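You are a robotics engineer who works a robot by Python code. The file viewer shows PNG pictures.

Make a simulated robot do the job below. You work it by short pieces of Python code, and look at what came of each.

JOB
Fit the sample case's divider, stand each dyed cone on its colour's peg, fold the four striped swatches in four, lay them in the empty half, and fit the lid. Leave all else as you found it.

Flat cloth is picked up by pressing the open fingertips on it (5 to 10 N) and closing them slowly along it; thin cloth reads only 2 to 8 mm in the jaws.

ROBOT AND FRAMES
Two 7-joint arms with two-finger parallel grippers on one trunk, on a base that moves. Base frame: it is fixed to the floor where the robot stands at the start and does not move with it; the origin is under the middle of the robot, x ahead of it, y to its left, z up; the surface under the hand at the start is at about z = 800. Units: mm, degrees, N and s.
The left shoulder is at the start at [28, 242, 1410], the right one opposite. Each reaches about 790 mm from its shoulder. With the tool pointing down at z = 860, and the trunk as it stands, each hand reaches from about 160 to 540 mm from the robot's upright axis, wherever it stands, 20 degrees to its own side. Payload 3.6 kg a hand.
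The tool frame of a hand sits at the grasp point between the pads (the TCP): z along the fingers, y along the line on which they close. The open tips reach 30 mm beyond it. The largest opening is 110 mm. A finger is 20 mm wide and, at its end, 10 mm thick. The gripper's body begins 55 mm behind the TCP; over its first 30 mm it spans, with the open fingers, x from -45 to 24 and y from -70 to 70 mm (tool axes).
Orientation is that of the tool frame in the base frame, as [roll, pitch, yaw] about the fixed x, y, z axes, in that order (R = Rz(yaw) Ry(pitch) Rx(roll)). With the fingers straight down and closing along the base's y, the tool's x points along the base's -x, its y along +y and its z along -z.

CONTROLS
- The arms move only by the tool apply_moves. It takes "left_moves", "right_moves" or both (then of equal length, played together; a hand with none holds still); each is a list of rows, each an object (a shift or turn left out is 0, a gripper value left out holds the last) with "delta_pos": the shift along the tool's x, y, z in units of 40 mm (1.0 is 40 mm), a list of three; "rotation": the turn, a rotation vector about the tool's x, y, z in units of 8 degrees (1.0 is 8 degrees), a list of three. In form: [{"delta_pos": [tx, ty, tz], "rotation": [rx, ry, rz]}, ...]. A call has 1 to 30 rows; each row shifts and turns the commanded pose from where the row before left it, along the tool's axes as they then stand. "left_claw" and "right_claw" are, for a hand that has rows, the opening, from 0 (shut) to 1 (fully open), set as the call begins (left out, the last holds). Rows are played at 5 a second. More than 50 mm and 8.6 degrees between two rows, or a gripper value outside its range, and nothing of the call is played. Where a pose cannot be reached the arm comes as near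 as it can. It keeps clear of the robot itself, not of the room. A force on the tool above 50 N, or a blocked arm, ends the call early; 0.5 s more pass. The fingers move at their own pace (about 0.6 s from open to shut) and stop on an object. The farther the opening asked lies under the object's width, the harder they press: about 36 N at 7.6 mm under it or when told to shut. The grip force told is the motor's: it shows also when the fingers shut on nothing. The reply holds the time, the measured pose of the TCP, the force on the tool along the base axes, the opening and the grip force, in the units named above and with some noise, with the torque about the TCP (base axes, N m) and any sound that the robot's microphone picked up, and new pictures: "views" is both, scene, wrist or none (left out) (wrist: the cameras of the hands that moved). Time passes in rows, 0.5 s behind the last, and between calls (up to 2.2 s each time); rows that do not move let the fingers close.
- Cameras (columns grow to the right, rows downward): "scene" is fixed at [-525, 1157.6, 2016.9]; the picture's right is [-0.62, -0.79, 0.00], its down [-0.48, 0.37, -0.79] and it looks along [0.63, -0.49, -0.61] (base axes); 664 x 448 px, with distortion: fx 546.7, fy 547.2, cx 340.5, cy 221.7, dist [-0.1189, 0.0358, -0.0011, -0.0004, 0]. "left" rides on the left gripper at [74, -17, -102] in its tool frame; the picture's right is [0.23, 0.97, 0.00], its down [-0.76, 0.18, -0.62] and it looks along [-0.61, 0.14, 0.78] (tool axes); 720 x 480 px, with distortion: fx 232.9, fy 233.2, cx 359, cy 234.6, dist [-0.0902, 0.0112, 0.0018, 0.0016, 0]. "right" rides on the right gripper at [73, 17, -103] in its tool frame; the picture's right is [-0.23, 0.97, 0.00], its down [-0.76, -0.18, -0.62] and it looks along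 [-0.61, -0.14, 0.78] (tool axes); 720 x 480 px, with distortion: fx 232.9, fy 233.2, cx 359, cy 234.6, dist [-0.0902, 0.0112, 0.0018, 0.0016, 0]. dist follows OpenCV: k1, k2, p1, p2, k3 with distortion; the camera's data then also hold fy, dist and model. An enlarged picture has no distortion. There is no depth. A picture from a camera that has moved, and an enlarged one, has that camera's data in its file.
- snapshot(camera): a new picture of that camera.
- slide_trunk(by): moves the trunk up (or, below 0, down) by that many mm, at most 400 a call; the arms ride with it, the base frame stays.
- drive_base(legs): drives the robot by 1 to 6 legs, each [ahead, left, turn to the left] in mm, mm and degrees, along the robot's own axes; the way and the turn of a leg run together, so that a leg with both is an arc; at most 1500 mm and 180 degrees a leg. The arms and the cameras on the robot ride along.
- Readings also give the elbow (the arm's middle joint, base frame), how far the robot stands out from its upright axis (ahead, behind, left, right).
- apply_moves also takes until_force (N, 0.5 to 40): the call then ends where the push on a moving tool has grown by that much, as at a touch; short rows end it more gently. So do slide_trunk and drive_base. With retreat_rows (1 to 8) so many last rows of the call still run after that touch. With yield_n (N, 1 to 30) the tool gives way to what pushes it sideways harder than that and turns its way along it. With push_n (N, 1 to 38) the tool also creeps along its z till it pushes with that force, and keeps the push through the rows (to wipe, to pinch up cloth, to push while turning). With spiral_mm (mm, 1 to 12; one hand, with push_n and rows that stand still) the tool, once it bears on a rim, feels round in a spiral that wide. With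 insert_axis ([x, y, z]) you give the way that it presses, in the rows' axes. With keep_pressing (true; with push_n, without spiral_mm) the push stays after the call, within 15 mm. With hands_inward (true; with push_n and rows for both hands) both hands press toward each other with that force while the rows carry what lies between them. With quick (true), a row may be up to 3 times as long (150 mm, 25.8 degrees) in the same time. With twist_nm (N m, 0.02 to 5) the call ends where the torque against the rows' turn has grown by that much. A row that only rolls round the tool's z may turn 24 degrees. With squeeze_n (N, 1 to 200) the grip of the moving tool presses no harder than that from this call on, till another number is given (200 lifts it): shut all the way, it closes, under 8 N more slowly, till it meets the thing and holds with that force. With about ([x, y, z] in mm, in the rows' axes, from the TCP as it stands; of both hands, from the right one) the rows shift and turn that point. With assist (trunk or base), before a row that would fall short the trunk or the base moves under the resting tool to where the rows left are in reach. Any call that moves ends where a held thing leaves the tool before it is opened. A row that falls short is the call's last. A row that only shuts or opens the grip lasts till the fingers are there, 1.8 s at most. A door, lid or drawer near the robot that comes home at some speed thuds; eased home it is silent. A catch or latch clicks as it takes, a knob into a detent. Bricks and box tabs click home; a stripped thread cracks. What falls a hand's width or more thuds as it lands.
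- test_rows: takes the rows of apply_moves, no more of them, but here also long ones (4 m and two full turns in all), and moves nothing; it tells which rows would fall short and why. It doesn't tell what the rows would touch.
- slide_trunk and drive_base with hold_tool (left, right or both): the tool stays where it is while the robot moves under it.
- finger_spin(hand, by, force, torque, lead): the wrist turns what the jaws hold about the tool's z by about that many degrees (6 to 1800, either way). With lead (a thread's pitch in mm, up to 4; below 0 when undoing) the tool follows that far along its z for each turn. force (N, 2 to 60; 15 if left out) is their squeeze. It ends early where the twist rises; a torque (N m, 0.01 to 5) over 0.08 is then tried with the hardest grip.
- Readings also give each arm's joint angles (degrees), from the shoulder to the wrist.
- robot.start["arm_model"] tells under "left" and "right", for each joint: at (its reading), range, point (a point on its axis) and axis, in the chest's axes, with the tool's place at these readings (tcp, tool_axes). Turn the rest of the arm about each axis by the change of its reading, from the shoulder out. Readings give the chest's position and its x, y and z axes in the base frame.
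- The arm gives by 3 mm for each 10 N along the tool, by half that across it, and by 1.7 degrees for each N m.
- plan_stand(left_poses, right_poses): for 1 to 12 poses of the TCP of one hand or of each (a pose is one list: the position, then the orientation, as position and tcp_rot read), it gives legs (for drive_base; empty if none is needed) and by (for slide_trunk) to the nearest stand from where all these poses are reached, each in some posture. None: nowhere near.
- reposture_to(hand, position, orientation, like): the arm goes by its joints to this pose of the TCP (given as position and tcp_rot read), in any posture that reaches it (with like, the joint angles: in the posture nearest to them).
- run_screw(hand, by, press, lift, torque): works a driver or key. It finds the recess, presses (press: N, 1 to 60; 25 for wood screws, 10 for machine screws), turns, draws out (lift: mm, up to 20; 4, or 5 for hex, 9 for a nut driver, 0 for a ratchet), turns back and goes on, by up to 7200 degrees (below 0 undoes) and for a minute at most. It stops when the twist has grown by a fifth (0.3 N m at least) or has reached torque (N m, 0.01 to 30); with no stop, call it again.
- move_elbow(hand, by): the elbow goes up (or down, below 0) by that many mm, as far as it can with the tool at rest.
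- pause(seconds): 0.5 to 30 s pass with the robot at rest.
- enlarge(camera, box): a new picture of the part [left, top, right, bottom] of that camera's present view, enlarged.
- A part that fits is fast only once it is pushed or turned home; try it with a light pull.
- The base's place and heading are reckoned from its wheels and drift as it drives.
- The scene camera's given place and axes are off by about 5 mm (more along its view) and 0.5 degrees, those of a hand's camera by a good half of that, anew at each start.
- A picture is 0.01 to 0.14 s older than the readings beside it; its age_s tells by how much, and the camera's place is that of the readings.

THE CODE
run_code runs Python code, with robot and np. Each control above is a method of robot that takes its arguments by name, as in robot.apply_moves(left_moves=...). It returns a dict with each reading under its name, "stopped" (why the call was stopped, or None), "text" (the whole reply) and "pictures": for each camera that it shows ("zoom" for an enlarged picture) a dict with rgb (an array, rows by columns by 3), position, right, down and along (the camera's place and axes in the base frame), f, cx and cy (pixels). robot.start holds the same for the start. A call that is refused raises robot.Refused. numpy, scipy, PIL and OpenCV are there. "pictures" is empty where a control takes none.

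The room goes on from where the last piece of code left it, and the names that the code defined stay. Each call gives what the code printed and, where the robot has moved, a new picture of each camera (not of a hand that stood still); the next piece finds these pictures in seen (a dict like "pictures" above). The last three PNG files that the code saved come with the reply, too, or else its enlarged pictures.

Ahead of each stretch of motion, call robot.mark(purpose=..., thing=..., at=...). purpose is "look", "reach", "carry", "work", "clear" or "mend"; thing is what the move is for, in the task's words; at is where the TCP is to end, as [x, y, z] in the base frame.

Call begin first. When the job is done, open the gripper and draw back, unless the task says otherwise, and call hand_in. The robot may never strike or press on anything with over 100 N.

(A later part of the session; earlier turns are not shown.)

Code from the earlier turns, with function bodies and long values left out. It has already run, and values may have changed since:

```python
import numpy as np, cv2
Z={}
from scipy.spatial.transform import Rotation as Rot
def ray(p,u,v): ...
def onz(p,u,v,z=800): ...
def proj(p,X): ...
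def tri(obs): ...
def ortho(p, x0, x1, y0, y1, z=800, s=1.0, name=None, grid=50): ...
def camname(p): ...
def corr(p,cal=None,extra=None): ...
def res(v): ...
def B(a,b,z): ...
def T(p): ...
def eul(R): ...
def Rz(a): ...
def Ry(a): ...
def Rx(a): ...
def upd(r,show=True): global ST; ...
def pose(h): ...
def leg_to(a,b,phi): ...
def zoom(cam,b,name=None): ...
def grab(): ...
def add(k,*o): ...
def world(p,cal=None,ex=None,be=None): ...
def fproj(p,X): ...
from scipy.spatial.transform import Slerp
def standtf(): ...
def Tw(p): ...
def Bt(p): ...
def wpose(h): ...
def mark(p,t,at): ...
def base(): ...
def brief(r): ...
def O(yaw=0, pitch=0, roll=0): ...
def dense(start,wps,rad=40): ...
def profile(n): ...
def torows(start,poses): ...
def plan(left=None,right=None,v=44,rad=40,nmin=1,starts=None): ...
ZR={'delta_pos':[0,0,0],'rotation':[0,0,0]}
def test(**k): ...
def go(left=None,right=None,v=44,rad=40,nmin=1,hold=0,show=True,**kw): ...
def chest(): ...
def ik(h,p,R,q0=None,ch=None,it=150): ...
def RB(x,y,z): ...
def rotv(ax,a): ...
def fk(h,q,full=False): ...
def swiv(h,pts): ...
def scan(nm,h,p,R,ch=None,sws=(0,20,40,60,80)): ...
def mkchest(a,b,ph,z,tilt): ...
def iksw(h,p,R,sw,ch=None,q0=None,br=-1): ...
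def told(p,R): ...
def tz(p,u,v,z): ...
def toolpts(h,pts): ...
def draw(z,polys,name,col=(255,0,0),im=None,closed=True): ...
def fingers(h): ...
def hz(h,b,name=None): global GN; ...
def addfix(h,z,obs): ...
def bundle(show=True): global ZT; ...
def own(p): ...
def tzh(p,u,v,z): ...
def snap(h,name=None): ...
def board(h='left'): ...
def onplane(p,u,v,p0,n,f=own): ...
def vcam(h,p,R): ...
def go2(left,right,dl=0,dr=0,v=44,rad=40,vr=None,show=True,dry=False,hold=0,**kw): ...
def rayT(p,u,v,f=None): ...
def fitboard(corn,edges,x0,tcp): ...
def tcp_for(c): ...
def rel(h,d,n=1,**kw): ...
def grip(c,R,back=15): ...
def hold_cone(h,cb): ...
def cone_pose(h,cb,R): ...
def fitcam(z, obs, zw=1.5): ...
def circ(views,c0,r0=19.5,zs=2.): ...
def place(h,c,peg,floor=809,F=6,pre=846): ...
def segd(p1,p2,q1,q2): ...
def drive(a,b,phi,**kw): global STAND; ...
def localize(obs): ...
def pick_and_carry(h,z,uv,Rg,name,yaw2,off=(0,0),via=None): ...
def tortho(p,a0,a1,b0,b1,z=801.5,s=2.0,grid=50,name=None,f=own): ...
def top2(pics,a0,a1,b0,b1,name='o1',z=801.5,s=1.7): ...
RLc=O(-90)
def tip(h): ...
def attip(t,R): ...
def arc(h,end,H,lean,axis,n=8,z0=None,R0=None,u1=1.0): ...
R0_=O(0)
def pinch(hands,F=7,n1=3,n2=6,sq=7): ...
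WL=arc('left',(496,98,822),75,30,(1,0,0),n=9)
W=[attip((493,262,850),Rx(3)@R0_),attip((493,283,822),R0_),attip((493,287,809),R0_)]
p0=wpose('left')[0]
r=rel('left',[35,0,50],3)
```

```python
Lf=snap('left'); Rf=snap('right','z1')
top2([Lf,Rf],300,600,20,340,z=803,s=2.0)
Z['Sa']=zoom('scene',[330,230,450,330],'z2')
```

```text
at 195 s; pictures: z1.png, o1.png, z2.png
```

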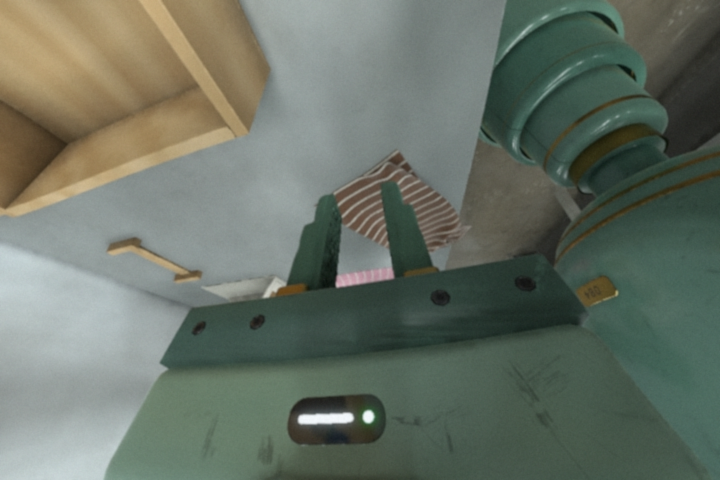

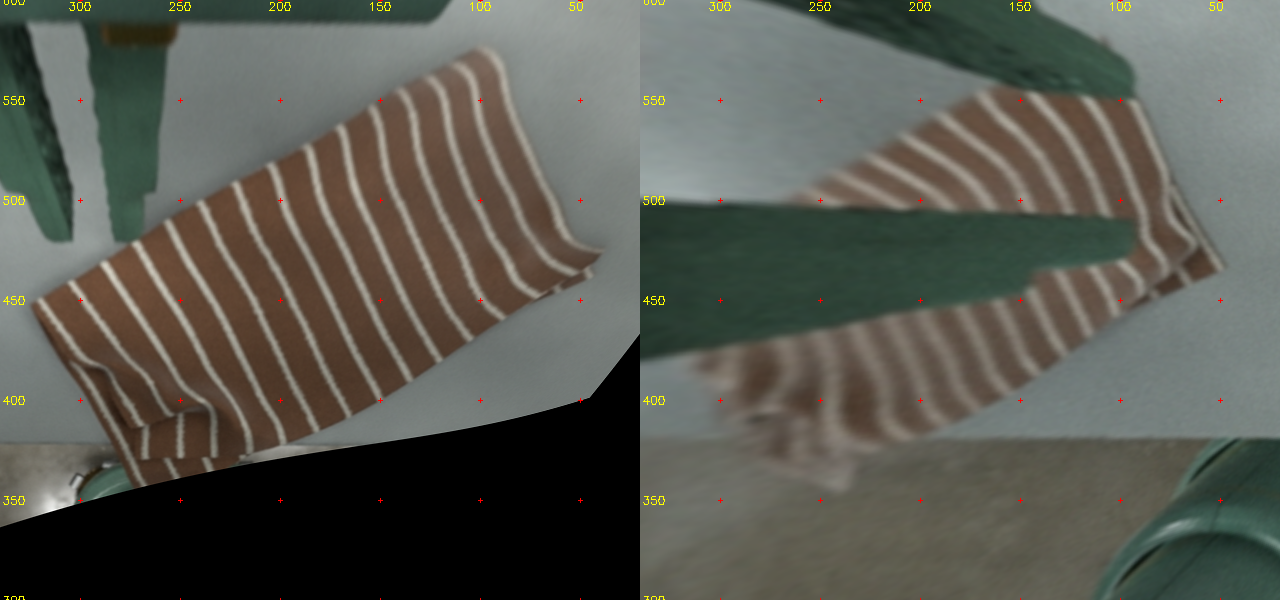

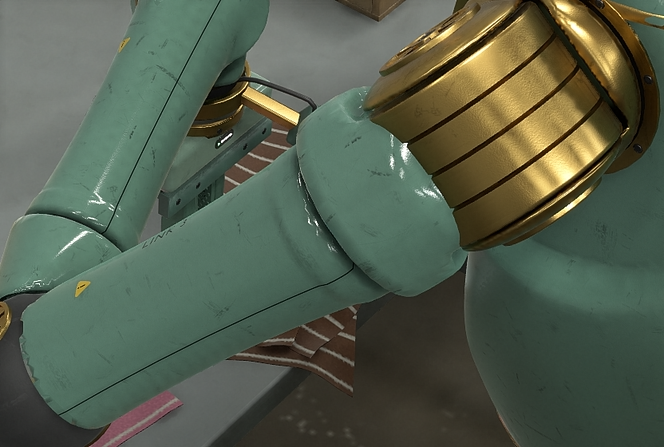

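```python
mark('mend','brown swatch',(565,290,834))
r=go(left=[((440,298,855),R0_),((440,298,840),R0_)],v=20,rad=8,show=False)
r=rel('left',[0,0,-9],3,until_force=2,show=False); print(wpose('left')[0],r['left_ft_force'],r['stopped'])
r=rel('left',[128,-12,0.3],9,show=False); print(wpose('left')[0],r['left_ft_force'])
r=go(left=[(wpose('left')[0]+[0,0,25],R0_),((490,285,885),R0_)],v=28,rad=12)
Lf=snap('left'); Rf=snap('right')
top2([Lf,Rf],370,620,20,340,z=803,s=2.0)
```

```text
[441.  297.7 833.2] [-0.1, 0.1, 1.9] stopped in row 3 (left hand): the force on the tool changed by as much as was asked; the commanded pose now lies on the row's line, as far along as the tool got
[568.6 286.8 834.8] [0.0, 0.1, 0.0]
t 201.3 stopped: None
  left [489.5 285.5 884.4] ypr [-0.1 -0.1  0.1] F [-0.   0.3 -0.1] M [-4. -0. -1.] w 13.1 g 0.0 q [49, 27, -64, 112, 98, -131, 119] el [ 377.  548. 1023.]
  right [500.6 -14.9 934.7] ypr [ 90.1 -20.3   0.3] F [ 0.2  0.1 -0.3] M [0. 1. 1.] w 27.6 g 0.0 q [56, 57, -64, 118, 106, -90, -10] el [ 312. -300. 1114.]
  # left joints allow a turn about the tool's z of: [300.0, -50.0]
at 201 s; pictures: scene, left, o1.png
```

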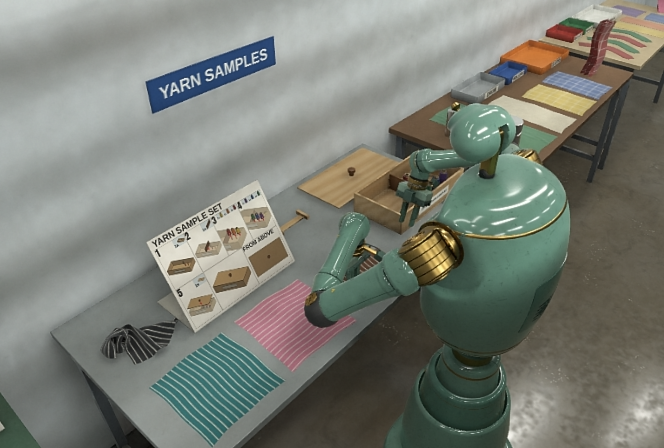

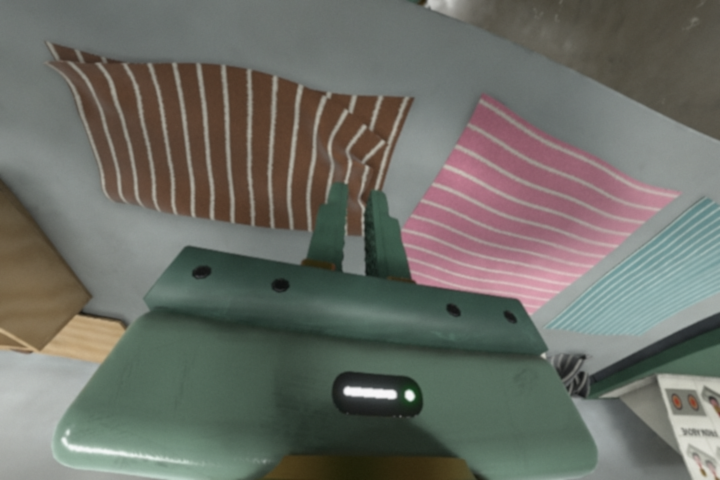

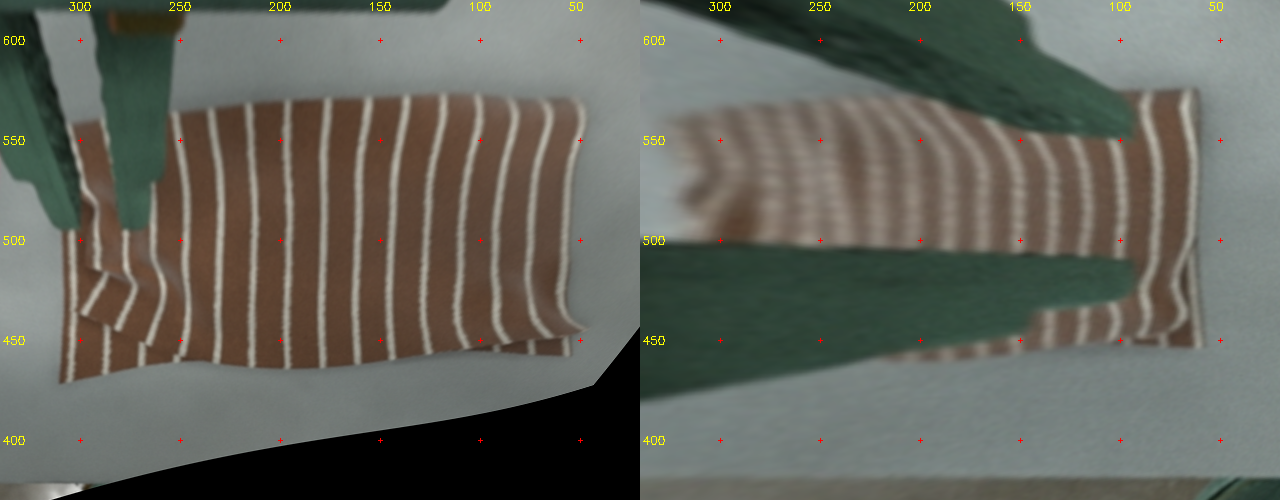

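```python
mark('mend','brown swatch',(470,288,834))
r=go(left=[((486,288,862),O(-75)),((486,288,848),RLc),((486,288,837),RLc)],v=42,rad=6,left_claw=0.21,show=False)
r=upd(robot.apply_moves(left_moves=[ZR]*3,push_n=3))
Z['La']=hz('left',[260,110,480,260],'z0')
row={'delta_pos':[0,-7/40,0],'rotation':[0,0,0]}
print(wpose('left')[1][:,1])
r=upd(robot.apply_moves(left_moves=[row,row,ZR,ZR],push_n=3,left_claw=0.47,squeeze_n=7))
r=rel('left',[0,0,45],3)
Z['Lb']=hz('left',[260,110,480,260],'z1')
```

```text
t 205.4 stopped: None
  left [486.2 287.6 833.2] ypr [-89.9   0.1  -0.2] F [-1.2 -1.9  2. ] M [37. -6.  6.] w 23.2 g 0.2 q [38, 24, -58, 107, 86, -128, 19] el [340. 534. 986.]
  right [500.4 -14.8 934.9] ypr [ 90.1 -20.3   0.3] F [ 0.2 -0.3 -0.4] M [5. 3. 2.] w 27.6 g 0.0 q [56, 56, -64, 118, 106, -90, -10] el [ 312. -300. 1114.]
  # left joints allow a turn about the tool's z of: [190.0, -170.0]
[ 1.  0. -0.]
t 206.5 stopped: None
  left [472.7 288.2 833.2] ypr [-89.9   0.   -0.1] F [ 0.7 -2.7  1.6] M [36. -9.  5.] w 51.9 g 0.0 q [37, 25, -59, 110, 86, -128, 21] el [334. 540. 984.]
  right [500.5 -15.  934.6] ypr [ 90.1 -20.3   0.3] F [ 0.2 -0.5 -0.4] M [7. 1. 0.] w 27.6 g 0.1 q [56, 56, -64, 118, 106, -90, -10] el [ 312. -300. 1114.]
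  # left joints allow a turn about the tool's z of: [190.0, -150.0]
t 207.5 stopped: None
  left [472.2 288.2 876.9] ypr [-89.9   0.1  -0.1] F [-0.5 -2.4 -2.3] M [34. -9.  5.] w 52.1 g 0.1 q [44, 27, -62, 115, 97, -135, 31] el [ 359.  548. 1007.]
  right [500.5 -15.  934.7] ypr [ 90.1 -20.3   0.3] F [ 0.1 -0.1 -0.3] M [2. 1. 1.] w 27.6 g 0.1 q [56, 57, -64, 118, 106, -90, -10] el [ 312. -300. 1114.]
  # left joints allow a turn about the tool's z of: [210.0, -140.0]
at 207 s; pictures: scene, left, z0.png, z1.png
```

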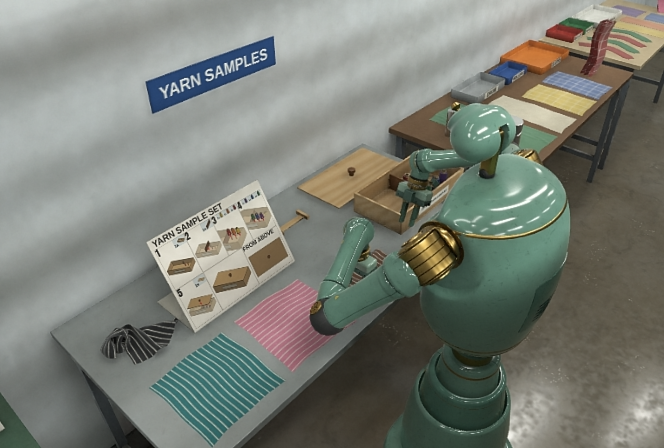

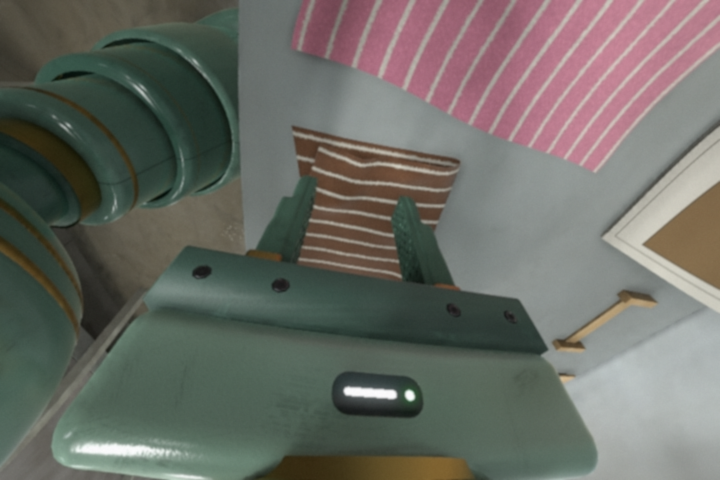

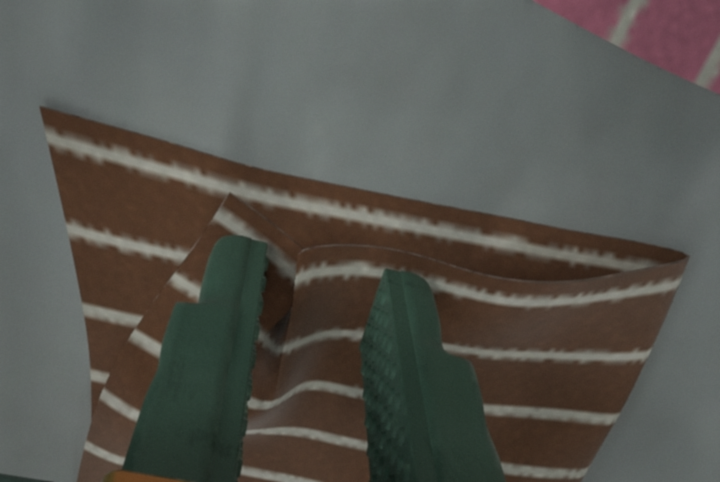

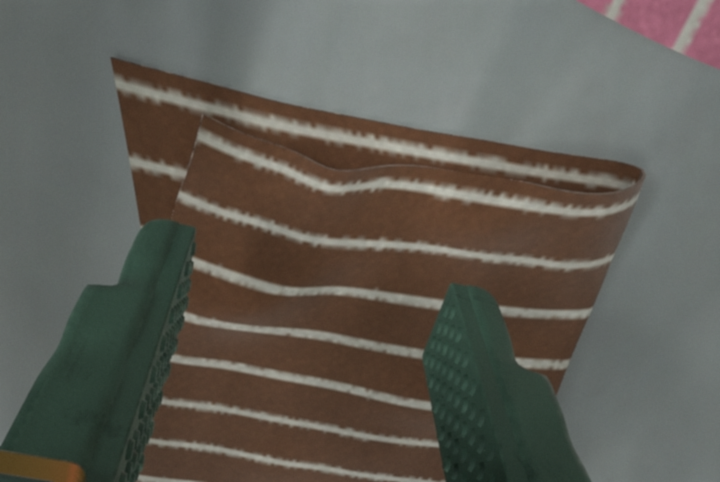

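```python
Lf=snap('left'); Rf=snap('right')
top2([Lf,Rf],370,620,20,340,z=803,s=2.0)
RF=O(-180,10); RN=O(0,10)
WL=[attip((540,280,860),O(-170,10)),attip((540,280,812),RF)]
WR=[attip((450,200,870),O(25,12)),attip((450,280,850),RN),attip((450,280,812),RN)]
print(go2(WL,WR,dr=2,dry=True,rad=15))
for nm,h,t,R in[('far start','left',(540,280,803),RF),('far end','left',(548,95,815),Rx(20)@RF),('near start','right',(450,280,803),RN),('near end','right',(460,95,815),Rx(20)@RN)]:
    scan(nm,h,*attip(t,R),sws=(40,70))
```

```text
17 every row is in reach
True
far start left [545. 280. 833.]
   sw 40 [42, 13, -48, 85, 94, -137, -80] err 0 margin 27 el [367. 476. 989.]
   sw 70 [60, 22, -76, 85, 101, -111, -84] err 0 margin 45 el [ 417.  518. 1056.]
far end left [553.  85. 843.]
   sw 40 [69, -35, -79, 11, 91, -114, -90] err 16 margin -12 el [ 380.  225. 1123.]
   sw 70 [71, -35, -100, 11, 113, -111, -91] err 16 margin -12 el [ 380.  225. 1123.]
near start right [445. 280. 833.]
   sw 40 [40, -6, -74, 90, 66, -126, 121] err 0 margin 17 el [338.   3. 976.]
   sw 70 [60, -4, -94, 90, 79, -109, 129] err 0 margin 19 el [ 410.   -9. 1043.]
near end right [455.  85. 843.]
   sw 40 [17, 29, -42, 122, 67, -103, 86] err 0 margin 22 el [ 233. -189.  957.]
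   sw 70 [44, 43, -74, 122, 66, -81, 98] err 0 margin 22 el [ 314. -247. 1037.]
at 207 s; pictures: scene, o1.png
```

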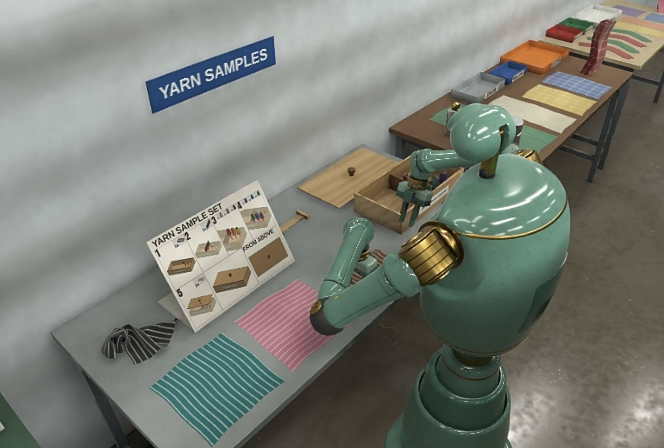

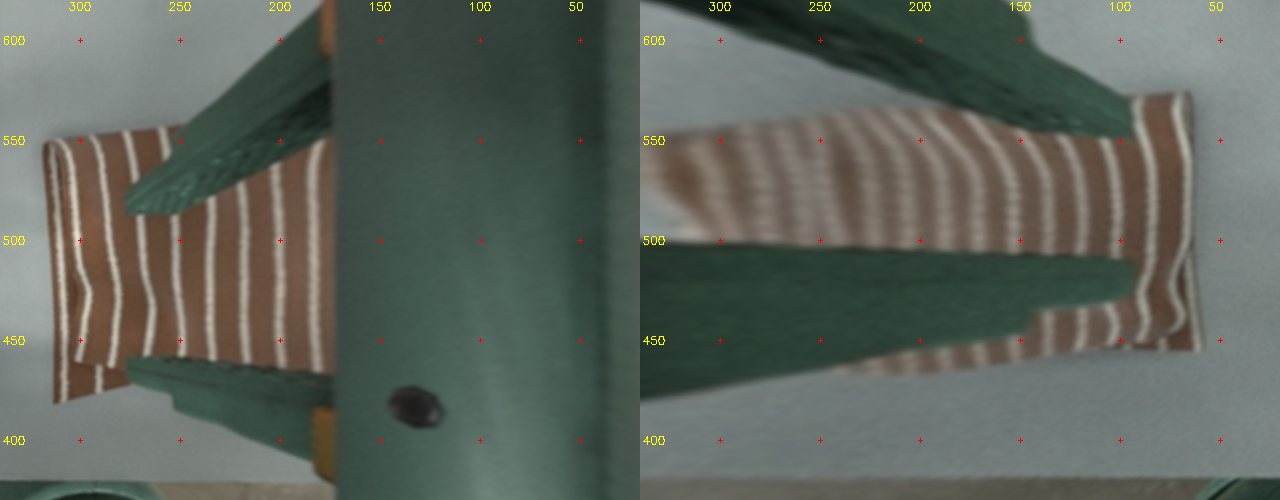

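```python
RF=O(180,10); RN=O(0,10)
tn=np.array([451,277,810.]); tf=np.array([536,282,812.])
WL=[attip(tn+[0,0,32],RN),attip(tn,RN)]
WR=[attip((560,200,880),O(160,12)),attip(tf+[3,0,30],RF),attip(tf,RF)]
if go2(WL,WR,dr=0,dry=True,rad=15):
    mark('reach','brown swatch',attip(tn,RN)[0])
    r=go2(WL,WR,dr=0,rad=15,left_claw=0.4,right_claw=0.4,squeeze_n=200)
    Z['La']=hz('left',[260,90,480,260],'z0'); Z['Ra']=hz('right',[250,90,470,260],'z1')
```

```text
15 every row is in reach
t 210.8 stopped: None
  left [445.5 276.3 839.4] ypr [ -0.3 -10.    0.2] F [ 0.3  0.4 -0.3] M [-5.  3. -1.] w 44.1 g 0.0 q [33, 26, -64, 120, 72, -129, 117] el [313. 542. 972.]
  right [541.3 282.2 841.5] ypr [-179.8  -10.    -0.1] F [ 0.2  0.2 -0.4] M [-1.  5.  2.] w 43.5 g 0.1 q [64, -13, -78, 51, 97, -108, -84] el [ 417.   43. 1074.]
  # left joints allow a turn about the tool's z of: [300.0, -90.0]
  # right joints allow a turn about the tool's z of: [260.0, -80.0]
at 211 s; pictures: scene, right, left, z0.png, z1.png
```

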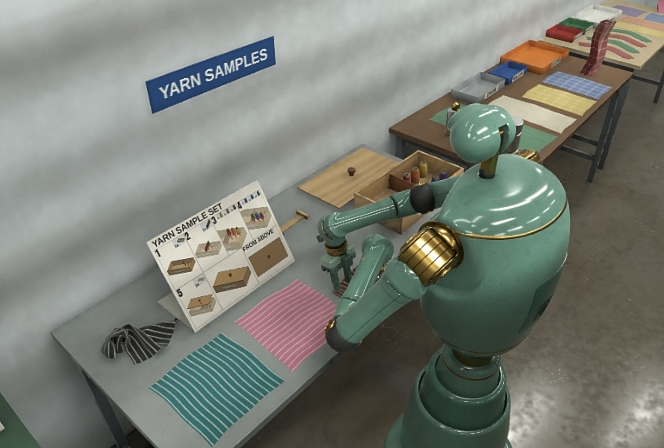

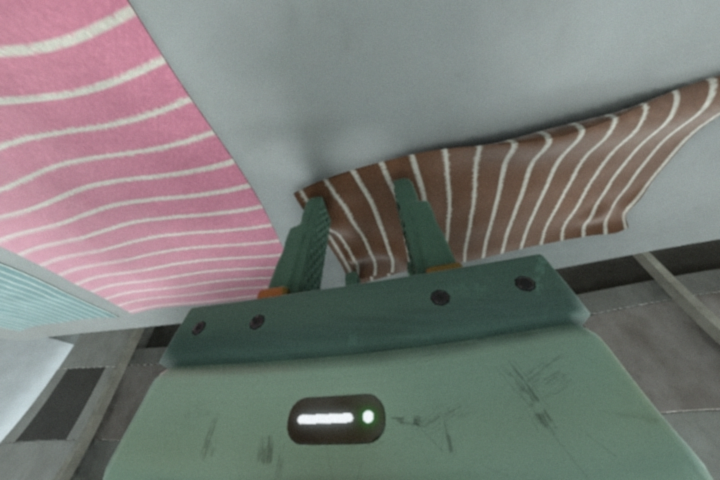

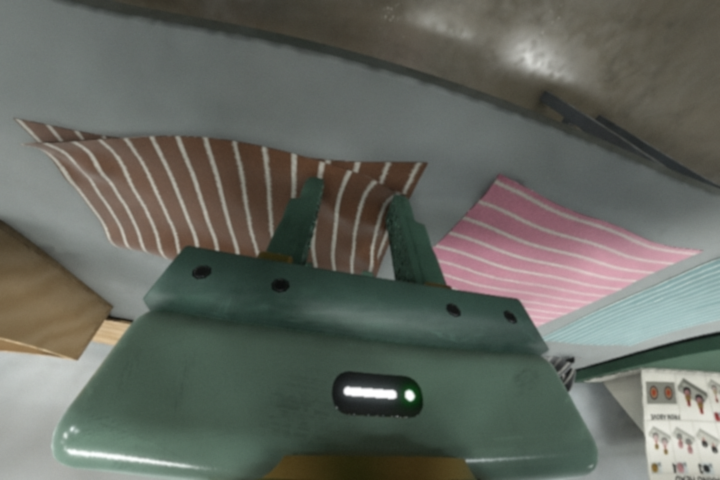

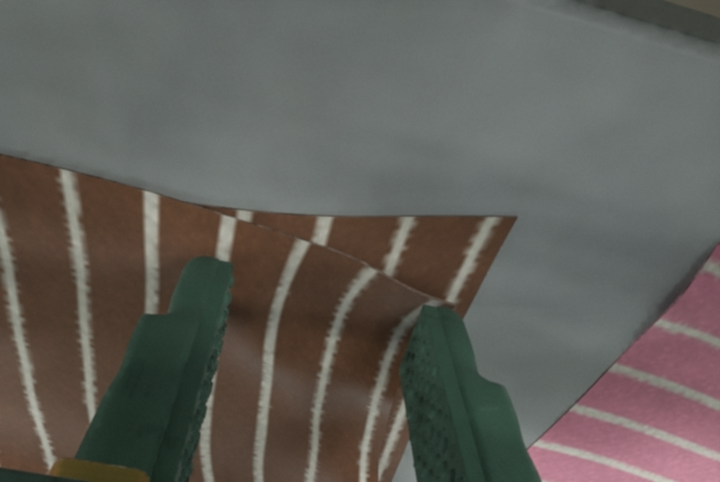

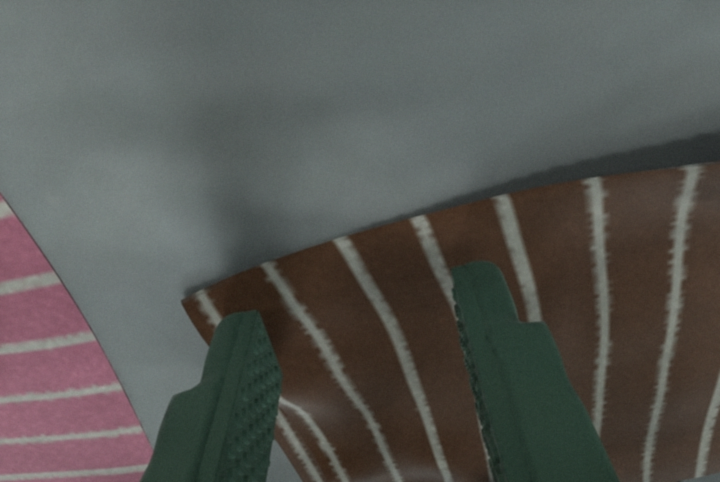

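```python
mark('work','brown swatch',attip(tn-[0,0,6],RN)[0])
r=pinch(['left','right'],F=8,n1=4,n2=8)
tl,tr=tip('left'),tip('right'); print(tl,tr)
WL=arc('left',(tl[0]+24,112,824),62,12,(1,0,0),n=9); WR=arc('right',(tr[0]+24,118,824),62,12,(1,0,0),n=9)
print(test(left=WL,right=WR,v=20,rad=12))
r=go(left=WL[:3],right=WR[:3],v=20,rad=12,squeeze_n=25,left_claw=0.0,right_claw=0.0)
```

```text
t 216.3 stopped: None
  left [446.2 276.5 834.5] ypr [ -0.1 -10.2  -0.5] F [ 0.9 -0.9  8.9] M [-14.   1.  -1.] w 10.3 g 4.3 q [32, 26, -63, 119, 70, -126, 114] el [310. 544. 972.]
  right [538.6 282.9 835.2] ypr [-179.7   -9.5   -0.4] F [-0.5  0.4  7.3] M [ 7. -1.  1.] w 2.3 g 8.9 q [63, -13, -78, 51, 95, -107, -85] el [ 414.   43. 1070.]
  # left joints allow a turn about the tool's z of: [300.0, -90.0]
  # right joints allow a turn about the tool's z of: [260.0, -80.0]
[451.6 276.2 805. ] [533.6 283.1 805.6]
14 rows: every row is in reach
every row is in reach
t 218.2 stopped: None
  left [453.  234.2 890.2] ypr [ -0.7 -10.1   2.9] F [ 0.9  0.5 -0.5] M [-7. -3. -1.] w 2.9 g 21.8 q [48, 19, -72, 119, 92, -142, 138] el [ 379.  502. 1005.]
  right [545.3 239.8 890.3] ypr [-179.2   -9.8   -3.2] F [-1.   0.3 -0.7] M [-3.  4.  2.] w 1.9 g 20.3 q [66, -1, -75, 70, 105, -116, -76] el [ 434.  -22. 1078.]
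  # left joints allow a turn about the tool's z of: [310.0, -30.0]
  # right joints allow a turn about the tool's z of: [280.0, -100.0]
at 218 s; pictures: scene, right, left
```

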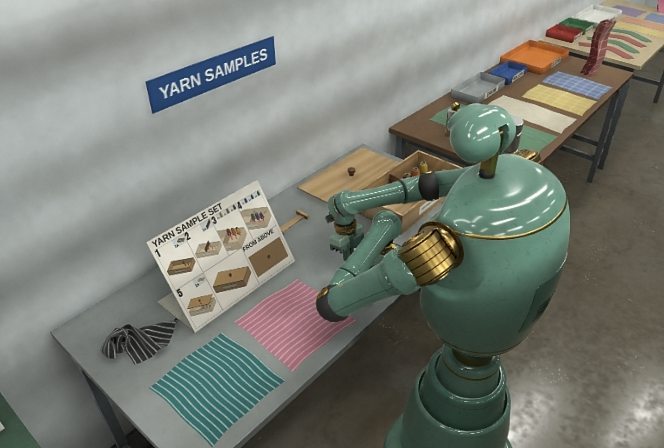

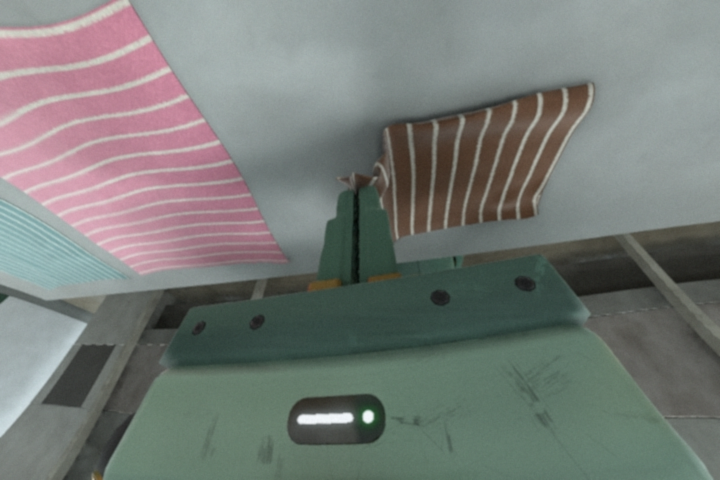

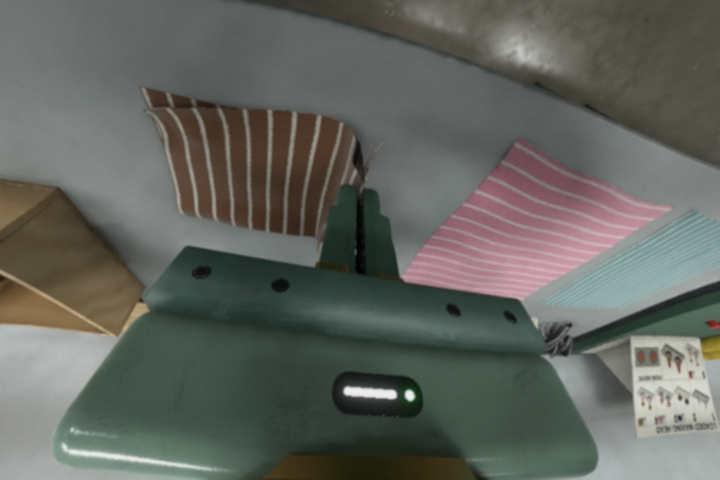

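```python
Lf=snap('left'); Rf=snap('right')
cn=tzh(Lf,140,87,801.5); cf=tzh(Rf,594,84,805); print(cn,tzh(Rf,538,216,801.5),cf)
Rl0=Rx(12)@RN; Rr0=Rx(12)@RF
en=np.array([cn[0]+30,cn[1]+49,816]); ef=np.array([en[0]+83,cf[1]+50,816])
def rest(h,end,R1,H=18):
    t0=tip(h); R0=wpose(h)[1]; sl=Slerp([0,1],Rot.from_matrix([R0,R1])); W=[]
    for u,zz in[(0.25,t0[2]+H),(0.55,t0[2]+H-4),(0.85,(t0[2]+end[2])/2+8),(1.0,end[2]+8),(1.0,end[2])]:
        t=t0+(end-t0)*u; t[2]=zz; W.append(attip(t,sl(u).as_matrix()))
    return W
WL=rest('left',en,Rl0); WR=rest('right',ef,Rr0); print(en,ef)
if 'fall short' not in test(left=WL,right=WR,v=20,rad=15):
    r=go(left=WL,right=WR,v=20,rad=15)
    Z['La']=hz('left',[260,90,500,260],'z0'); Z['Ra']=hz('right',[230,90,470,260],'z1')
```

```text
[436.   71.  801.5] [435.   73.6 801.5] [566.7  76.8 805. ]
[466. 120. 816.] [549.  126.8 816. ]
10 rows: every row is in reach
t 220.8 stopped: None
  left [461.1 112.8 845.5] ypr [-2.  -9.7 11.9] F [ 1.  -0.3  3.1] M [-0. -2.  0.] w 2.9 g 21.7 q [58, -6, -88, 85, 88, -130, 136] el [ 409.  364. 1037.]
  right [553.4 120.1 844.5] ypr [-178.1   -9.8  -11.9] F [-0.5  0.1  0.3] M [-2.  8.  3.] w 1.9 g 20.4 q [55, 20, -66, 83, 100, -107, -94] el [ 395. -136. 1038.]
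  # left joints allow a turn about the tool's z of: [300.0, -40.0]
  # right joints allow a turn about the tool's z of: [270.0, -80.0]
at 221 s; pictures: scene, right, left, z0.png, z1.png
```

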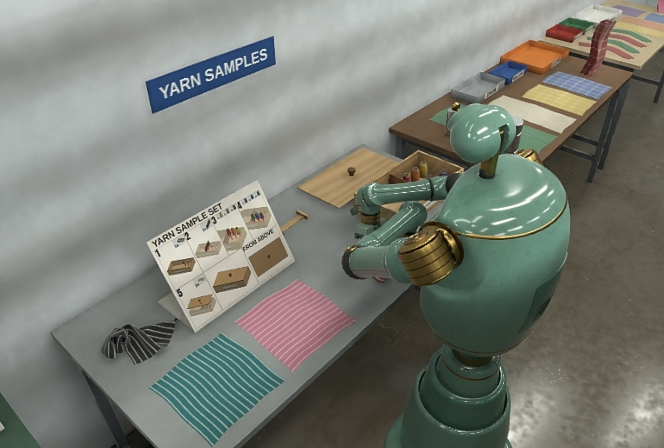

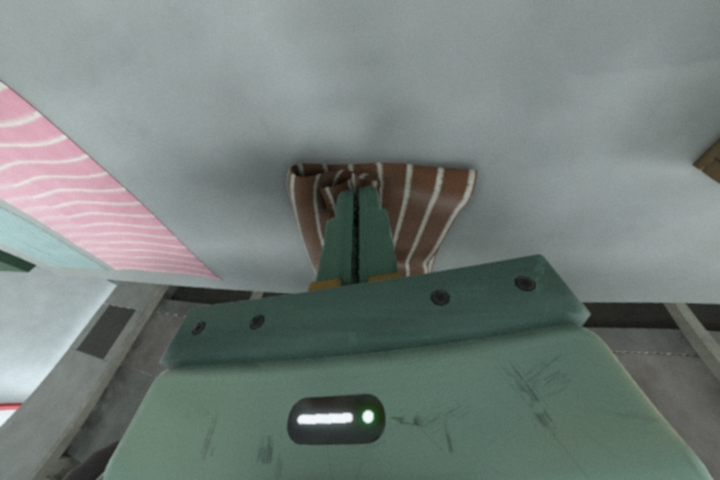

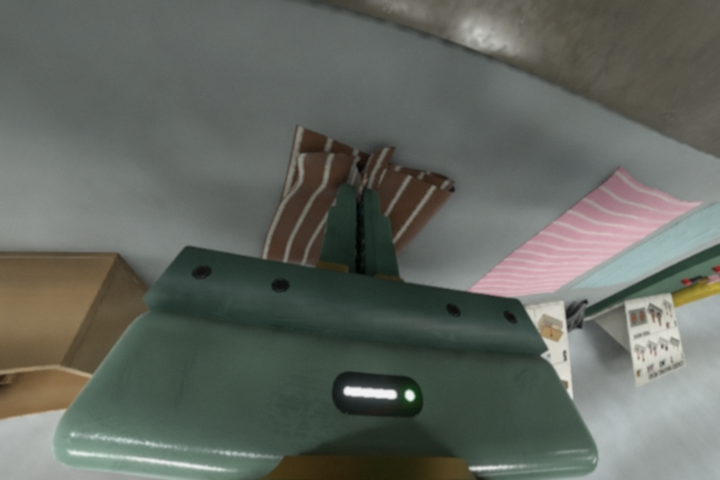

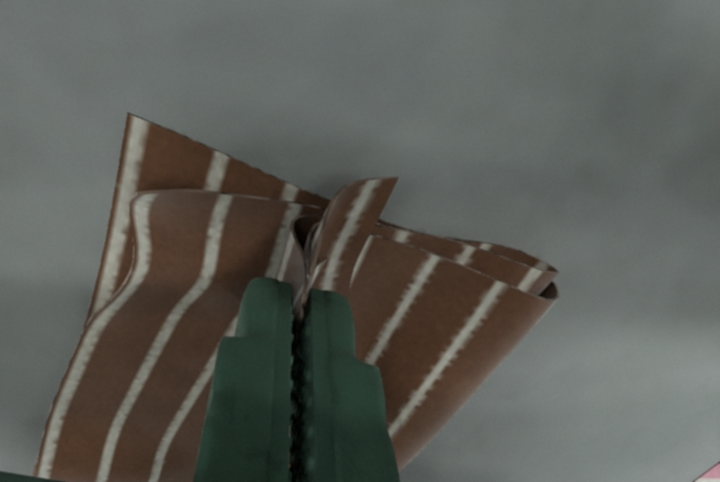

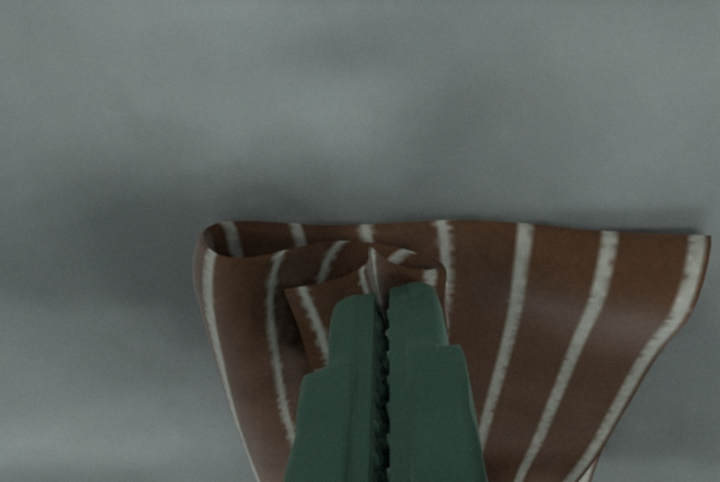

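```python
print(tzh(Z['La'],558,297,808),tzh(Z['La'],127,113,801.5),tzh(Z['Ra'],196,250,810),tzh(Z['Ra'],711,236,805))
mark('clear','brown swatch',(466,60,880))
r=upd(robot.apply_moves(left_moves=[ZR]*2,right_moves=[ZR]*2,left_claw=0.22,right_claw=0.22,squeeze_n=200))
Z['La']=hz('left',[260,90,500,260],'z0'); Z['Ra']=hz('right',[250,100,490,270],'z1')
```

```text
[458.  193.1 808. ] [428.9  77.  801.5] [571.7 171.7 810. ] [558.2  57.8 805. ]
t 221.7 stopped: None
  left [460.1 113.4 844.2] ypr [-2.1 -9.7 12.3] F [ 0.1  0.3 -0.4] M [-1.  1.  0.] w 23.9 g 0.0 q [58, -6, -88, 84, 88, -131, 136] el [ 408.  363. 1037.]
  right [554.1 120.  844.7] ypr [-178.1   -9.8  -11.9] F [-0.2  0.2 -0.9] M [0. 1. 1.] w 23.9 g 0.1 q [55, 20, -66, 83, 100, -107, -94] el [ 396. -135. 1038.]
  # left joints allow a turn about the tool's z of: [300.0, -40.0]
  # right joints allow a turn about the tool's z of: [270.0, -80.0]
at 222 s; pictures: scene, right, left, z0.png, z1.png
```

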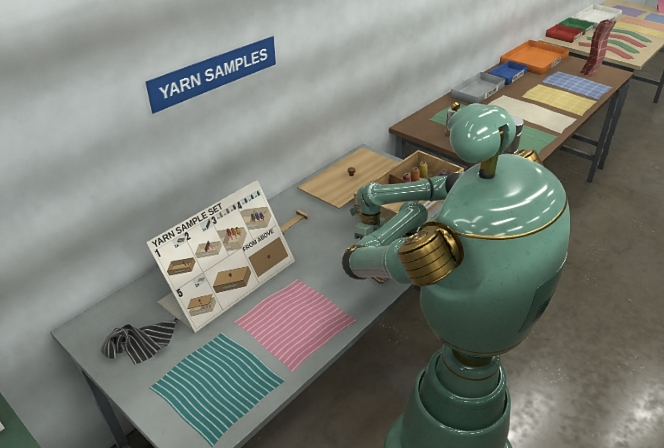

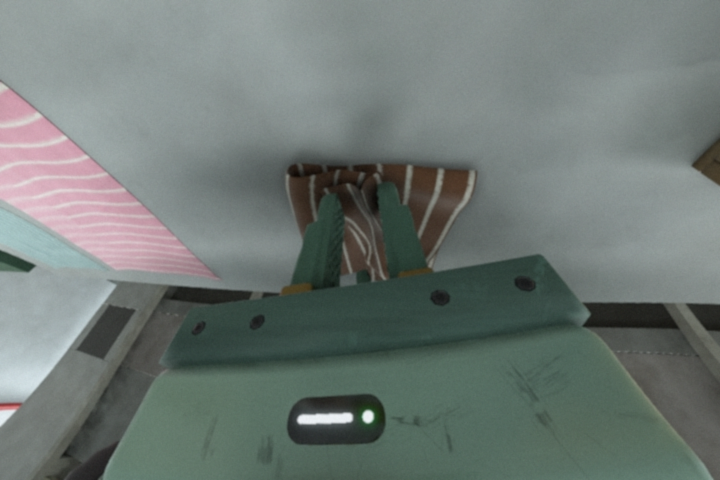

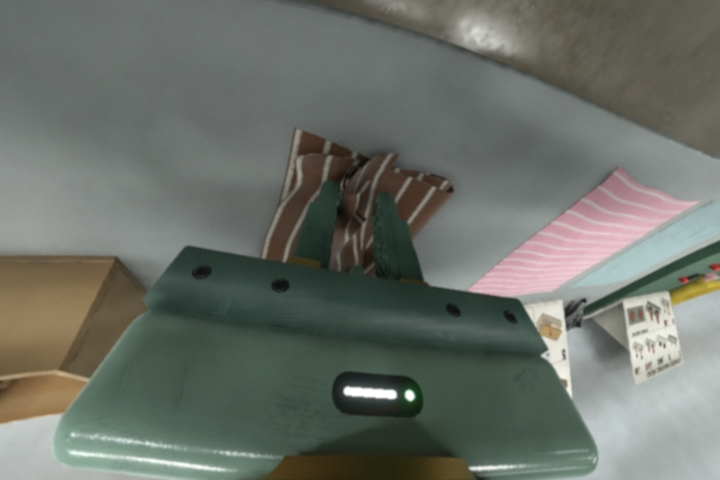

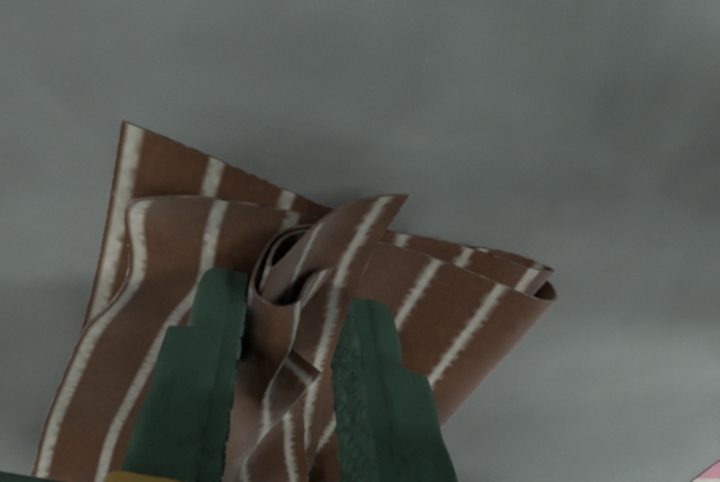

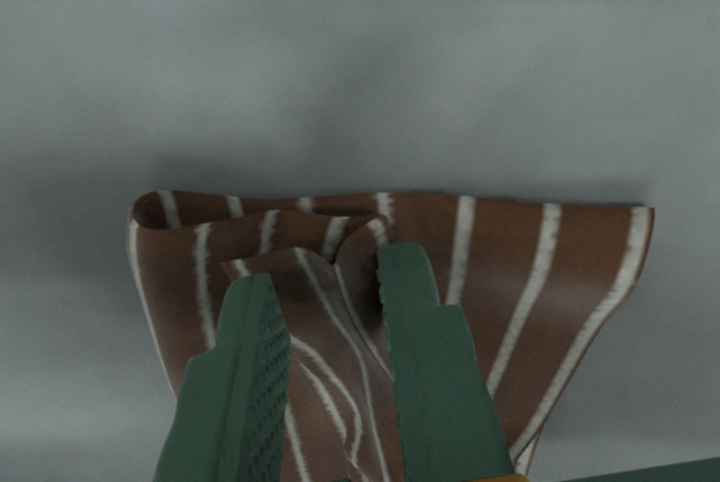

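```python
tl,tr=tip('left'),tip('right')
Rl1=Rx(-12)@RN; Rr1=Rx(-12)@RF
mark('work','brown swatch',(455,55,845))
WL=[attip(tl+[0,-4,-1],Rx(-6)@RN),attip((tl[0]-3,tl[1]-14,814),Rl1),attip((tl[0]-8,tl[1]-68,814),Rl1),attip((tl[0]-14,tl[1]-72,865),Rl1)]
WR=[attip(tr+[0,-4,0],Rx(-6)@RF),attip((tr[0]-2,tr[1]-14,815.5),Rr1),attip((tr[0]-6,tr[1]-68,815.5),Rr1),attip((tr[0]+5,tr[1]-72,865),Rr1)]
if 'fall short' not in test(left=WL,right=WR,v=20,rad=5):
    r=go(left=WL,right=WR,v=20,rad=5)
    Z['La']=hz('left',[280,70,560,260],'z0'); Z['Ra']=hz('right',[170,70,450,270],'z1')
```

```text
14 rows: every row is in reach
t 224.8 stopped: None
  left [446.3  53.4 893.9] ypr [  2.1  -9.7 -12.3] F [-0.2  0.1 -0.4] M [-7. -4. -3.] w 23.9 g 0.1 q [54, -4, -80, 96, 75, -114, 129] el [ 401.  376. 1023.]
  right [559.   59.9 893.9] ypr [177.8  -9.9  12. ] F [-0.2  0.3 -0.7] M [-3. -0.  1.] w 23.9 g 0.1 q [70, 21, -80, 85, 116, -129, -70] el [ 433. -142. 1101.]
  # left joints allow a turn about the tool's z of: [300.0, -50.0]
  # right joints allow a turn about the tool's z of: [270.0, -120.0]
at 225 s; pictures: scene, right, left, z0.png, z1.png
```

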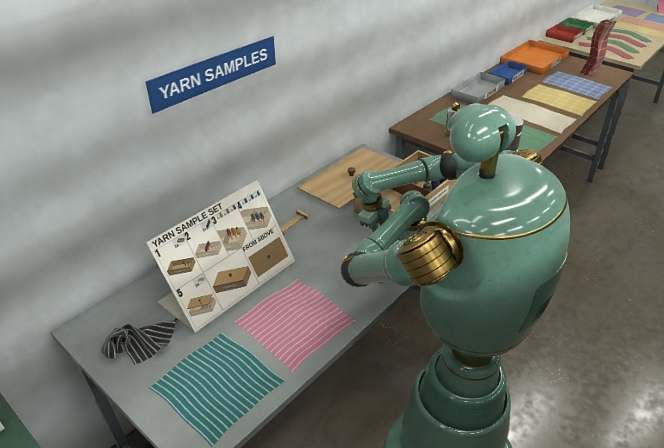

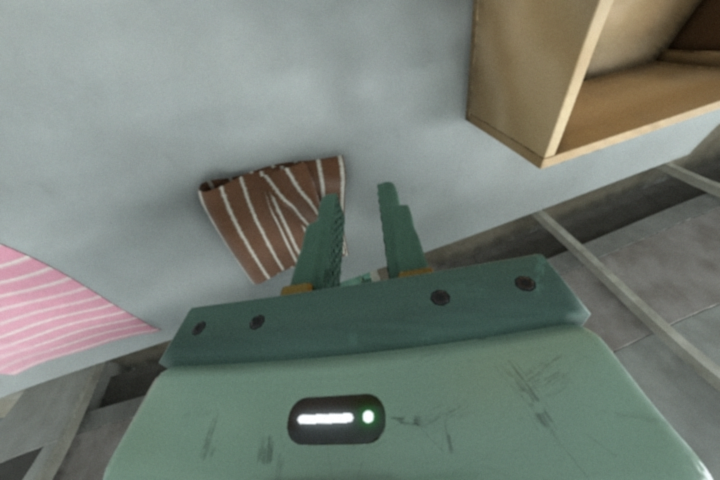

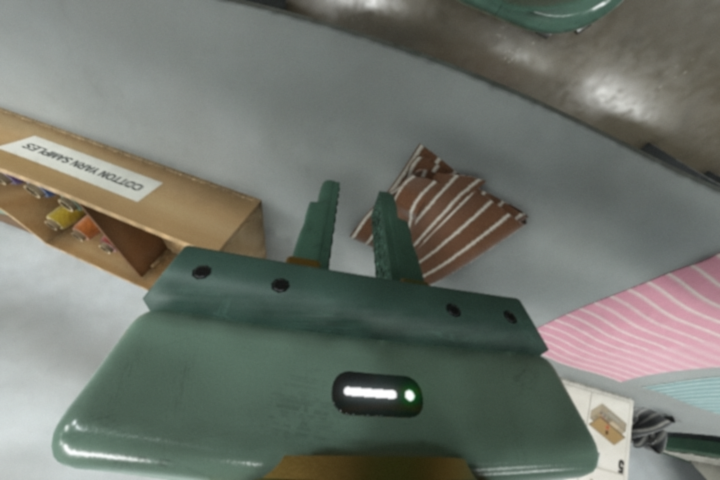

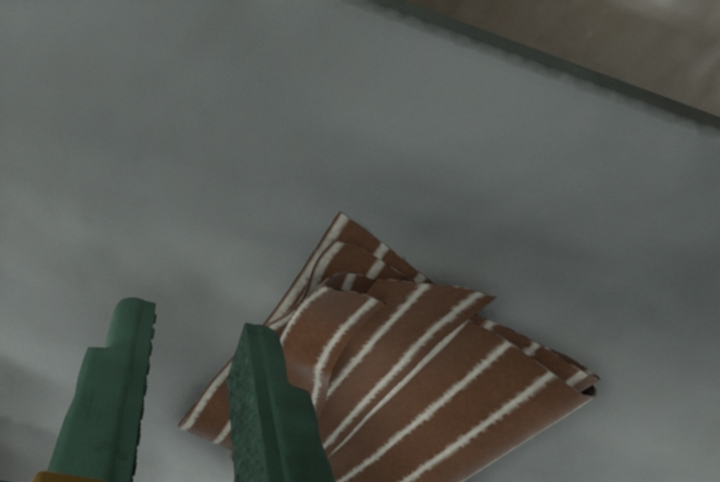

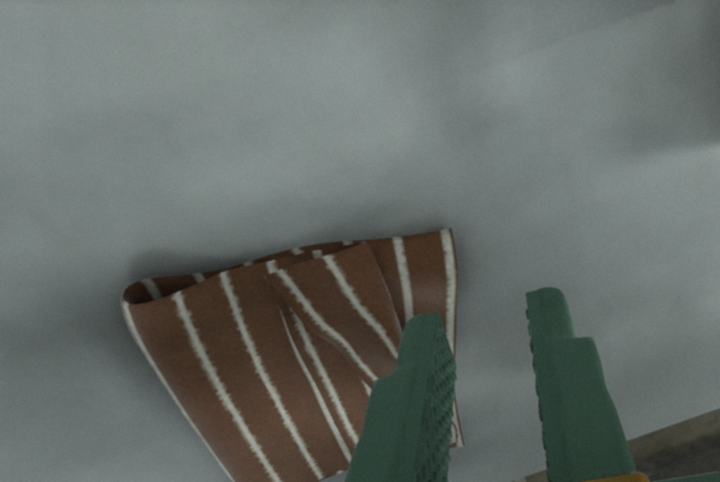

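```python
Lf=snap('left'); Rf=snap('right')
top2([Lf,Rf],400,600,20,220,z=806,s=3.0)
La,Ra=Z['La'],Z['Ra']
for nm,l,r_ in[('corner near',(340,211),(463,446)),('corner far',(178,427),(452,229))]:
    X,e=tri([(own(La),*l),(own(Ra),*r_)]); print(nm,T(X),e)
Z['Lb']=hz('left',[370,130,540,290],'z0'); Z['Rb']=hz('right',[190,140,360,290],'z1')
```

```text
corner near [429.3  79.8 801.5] [4.6, 4.6]
corner far [556.4  49.7 804.1] [4.1, 4.1]
at 225 s; pictures: o1.png, z0.png, z1.png
```

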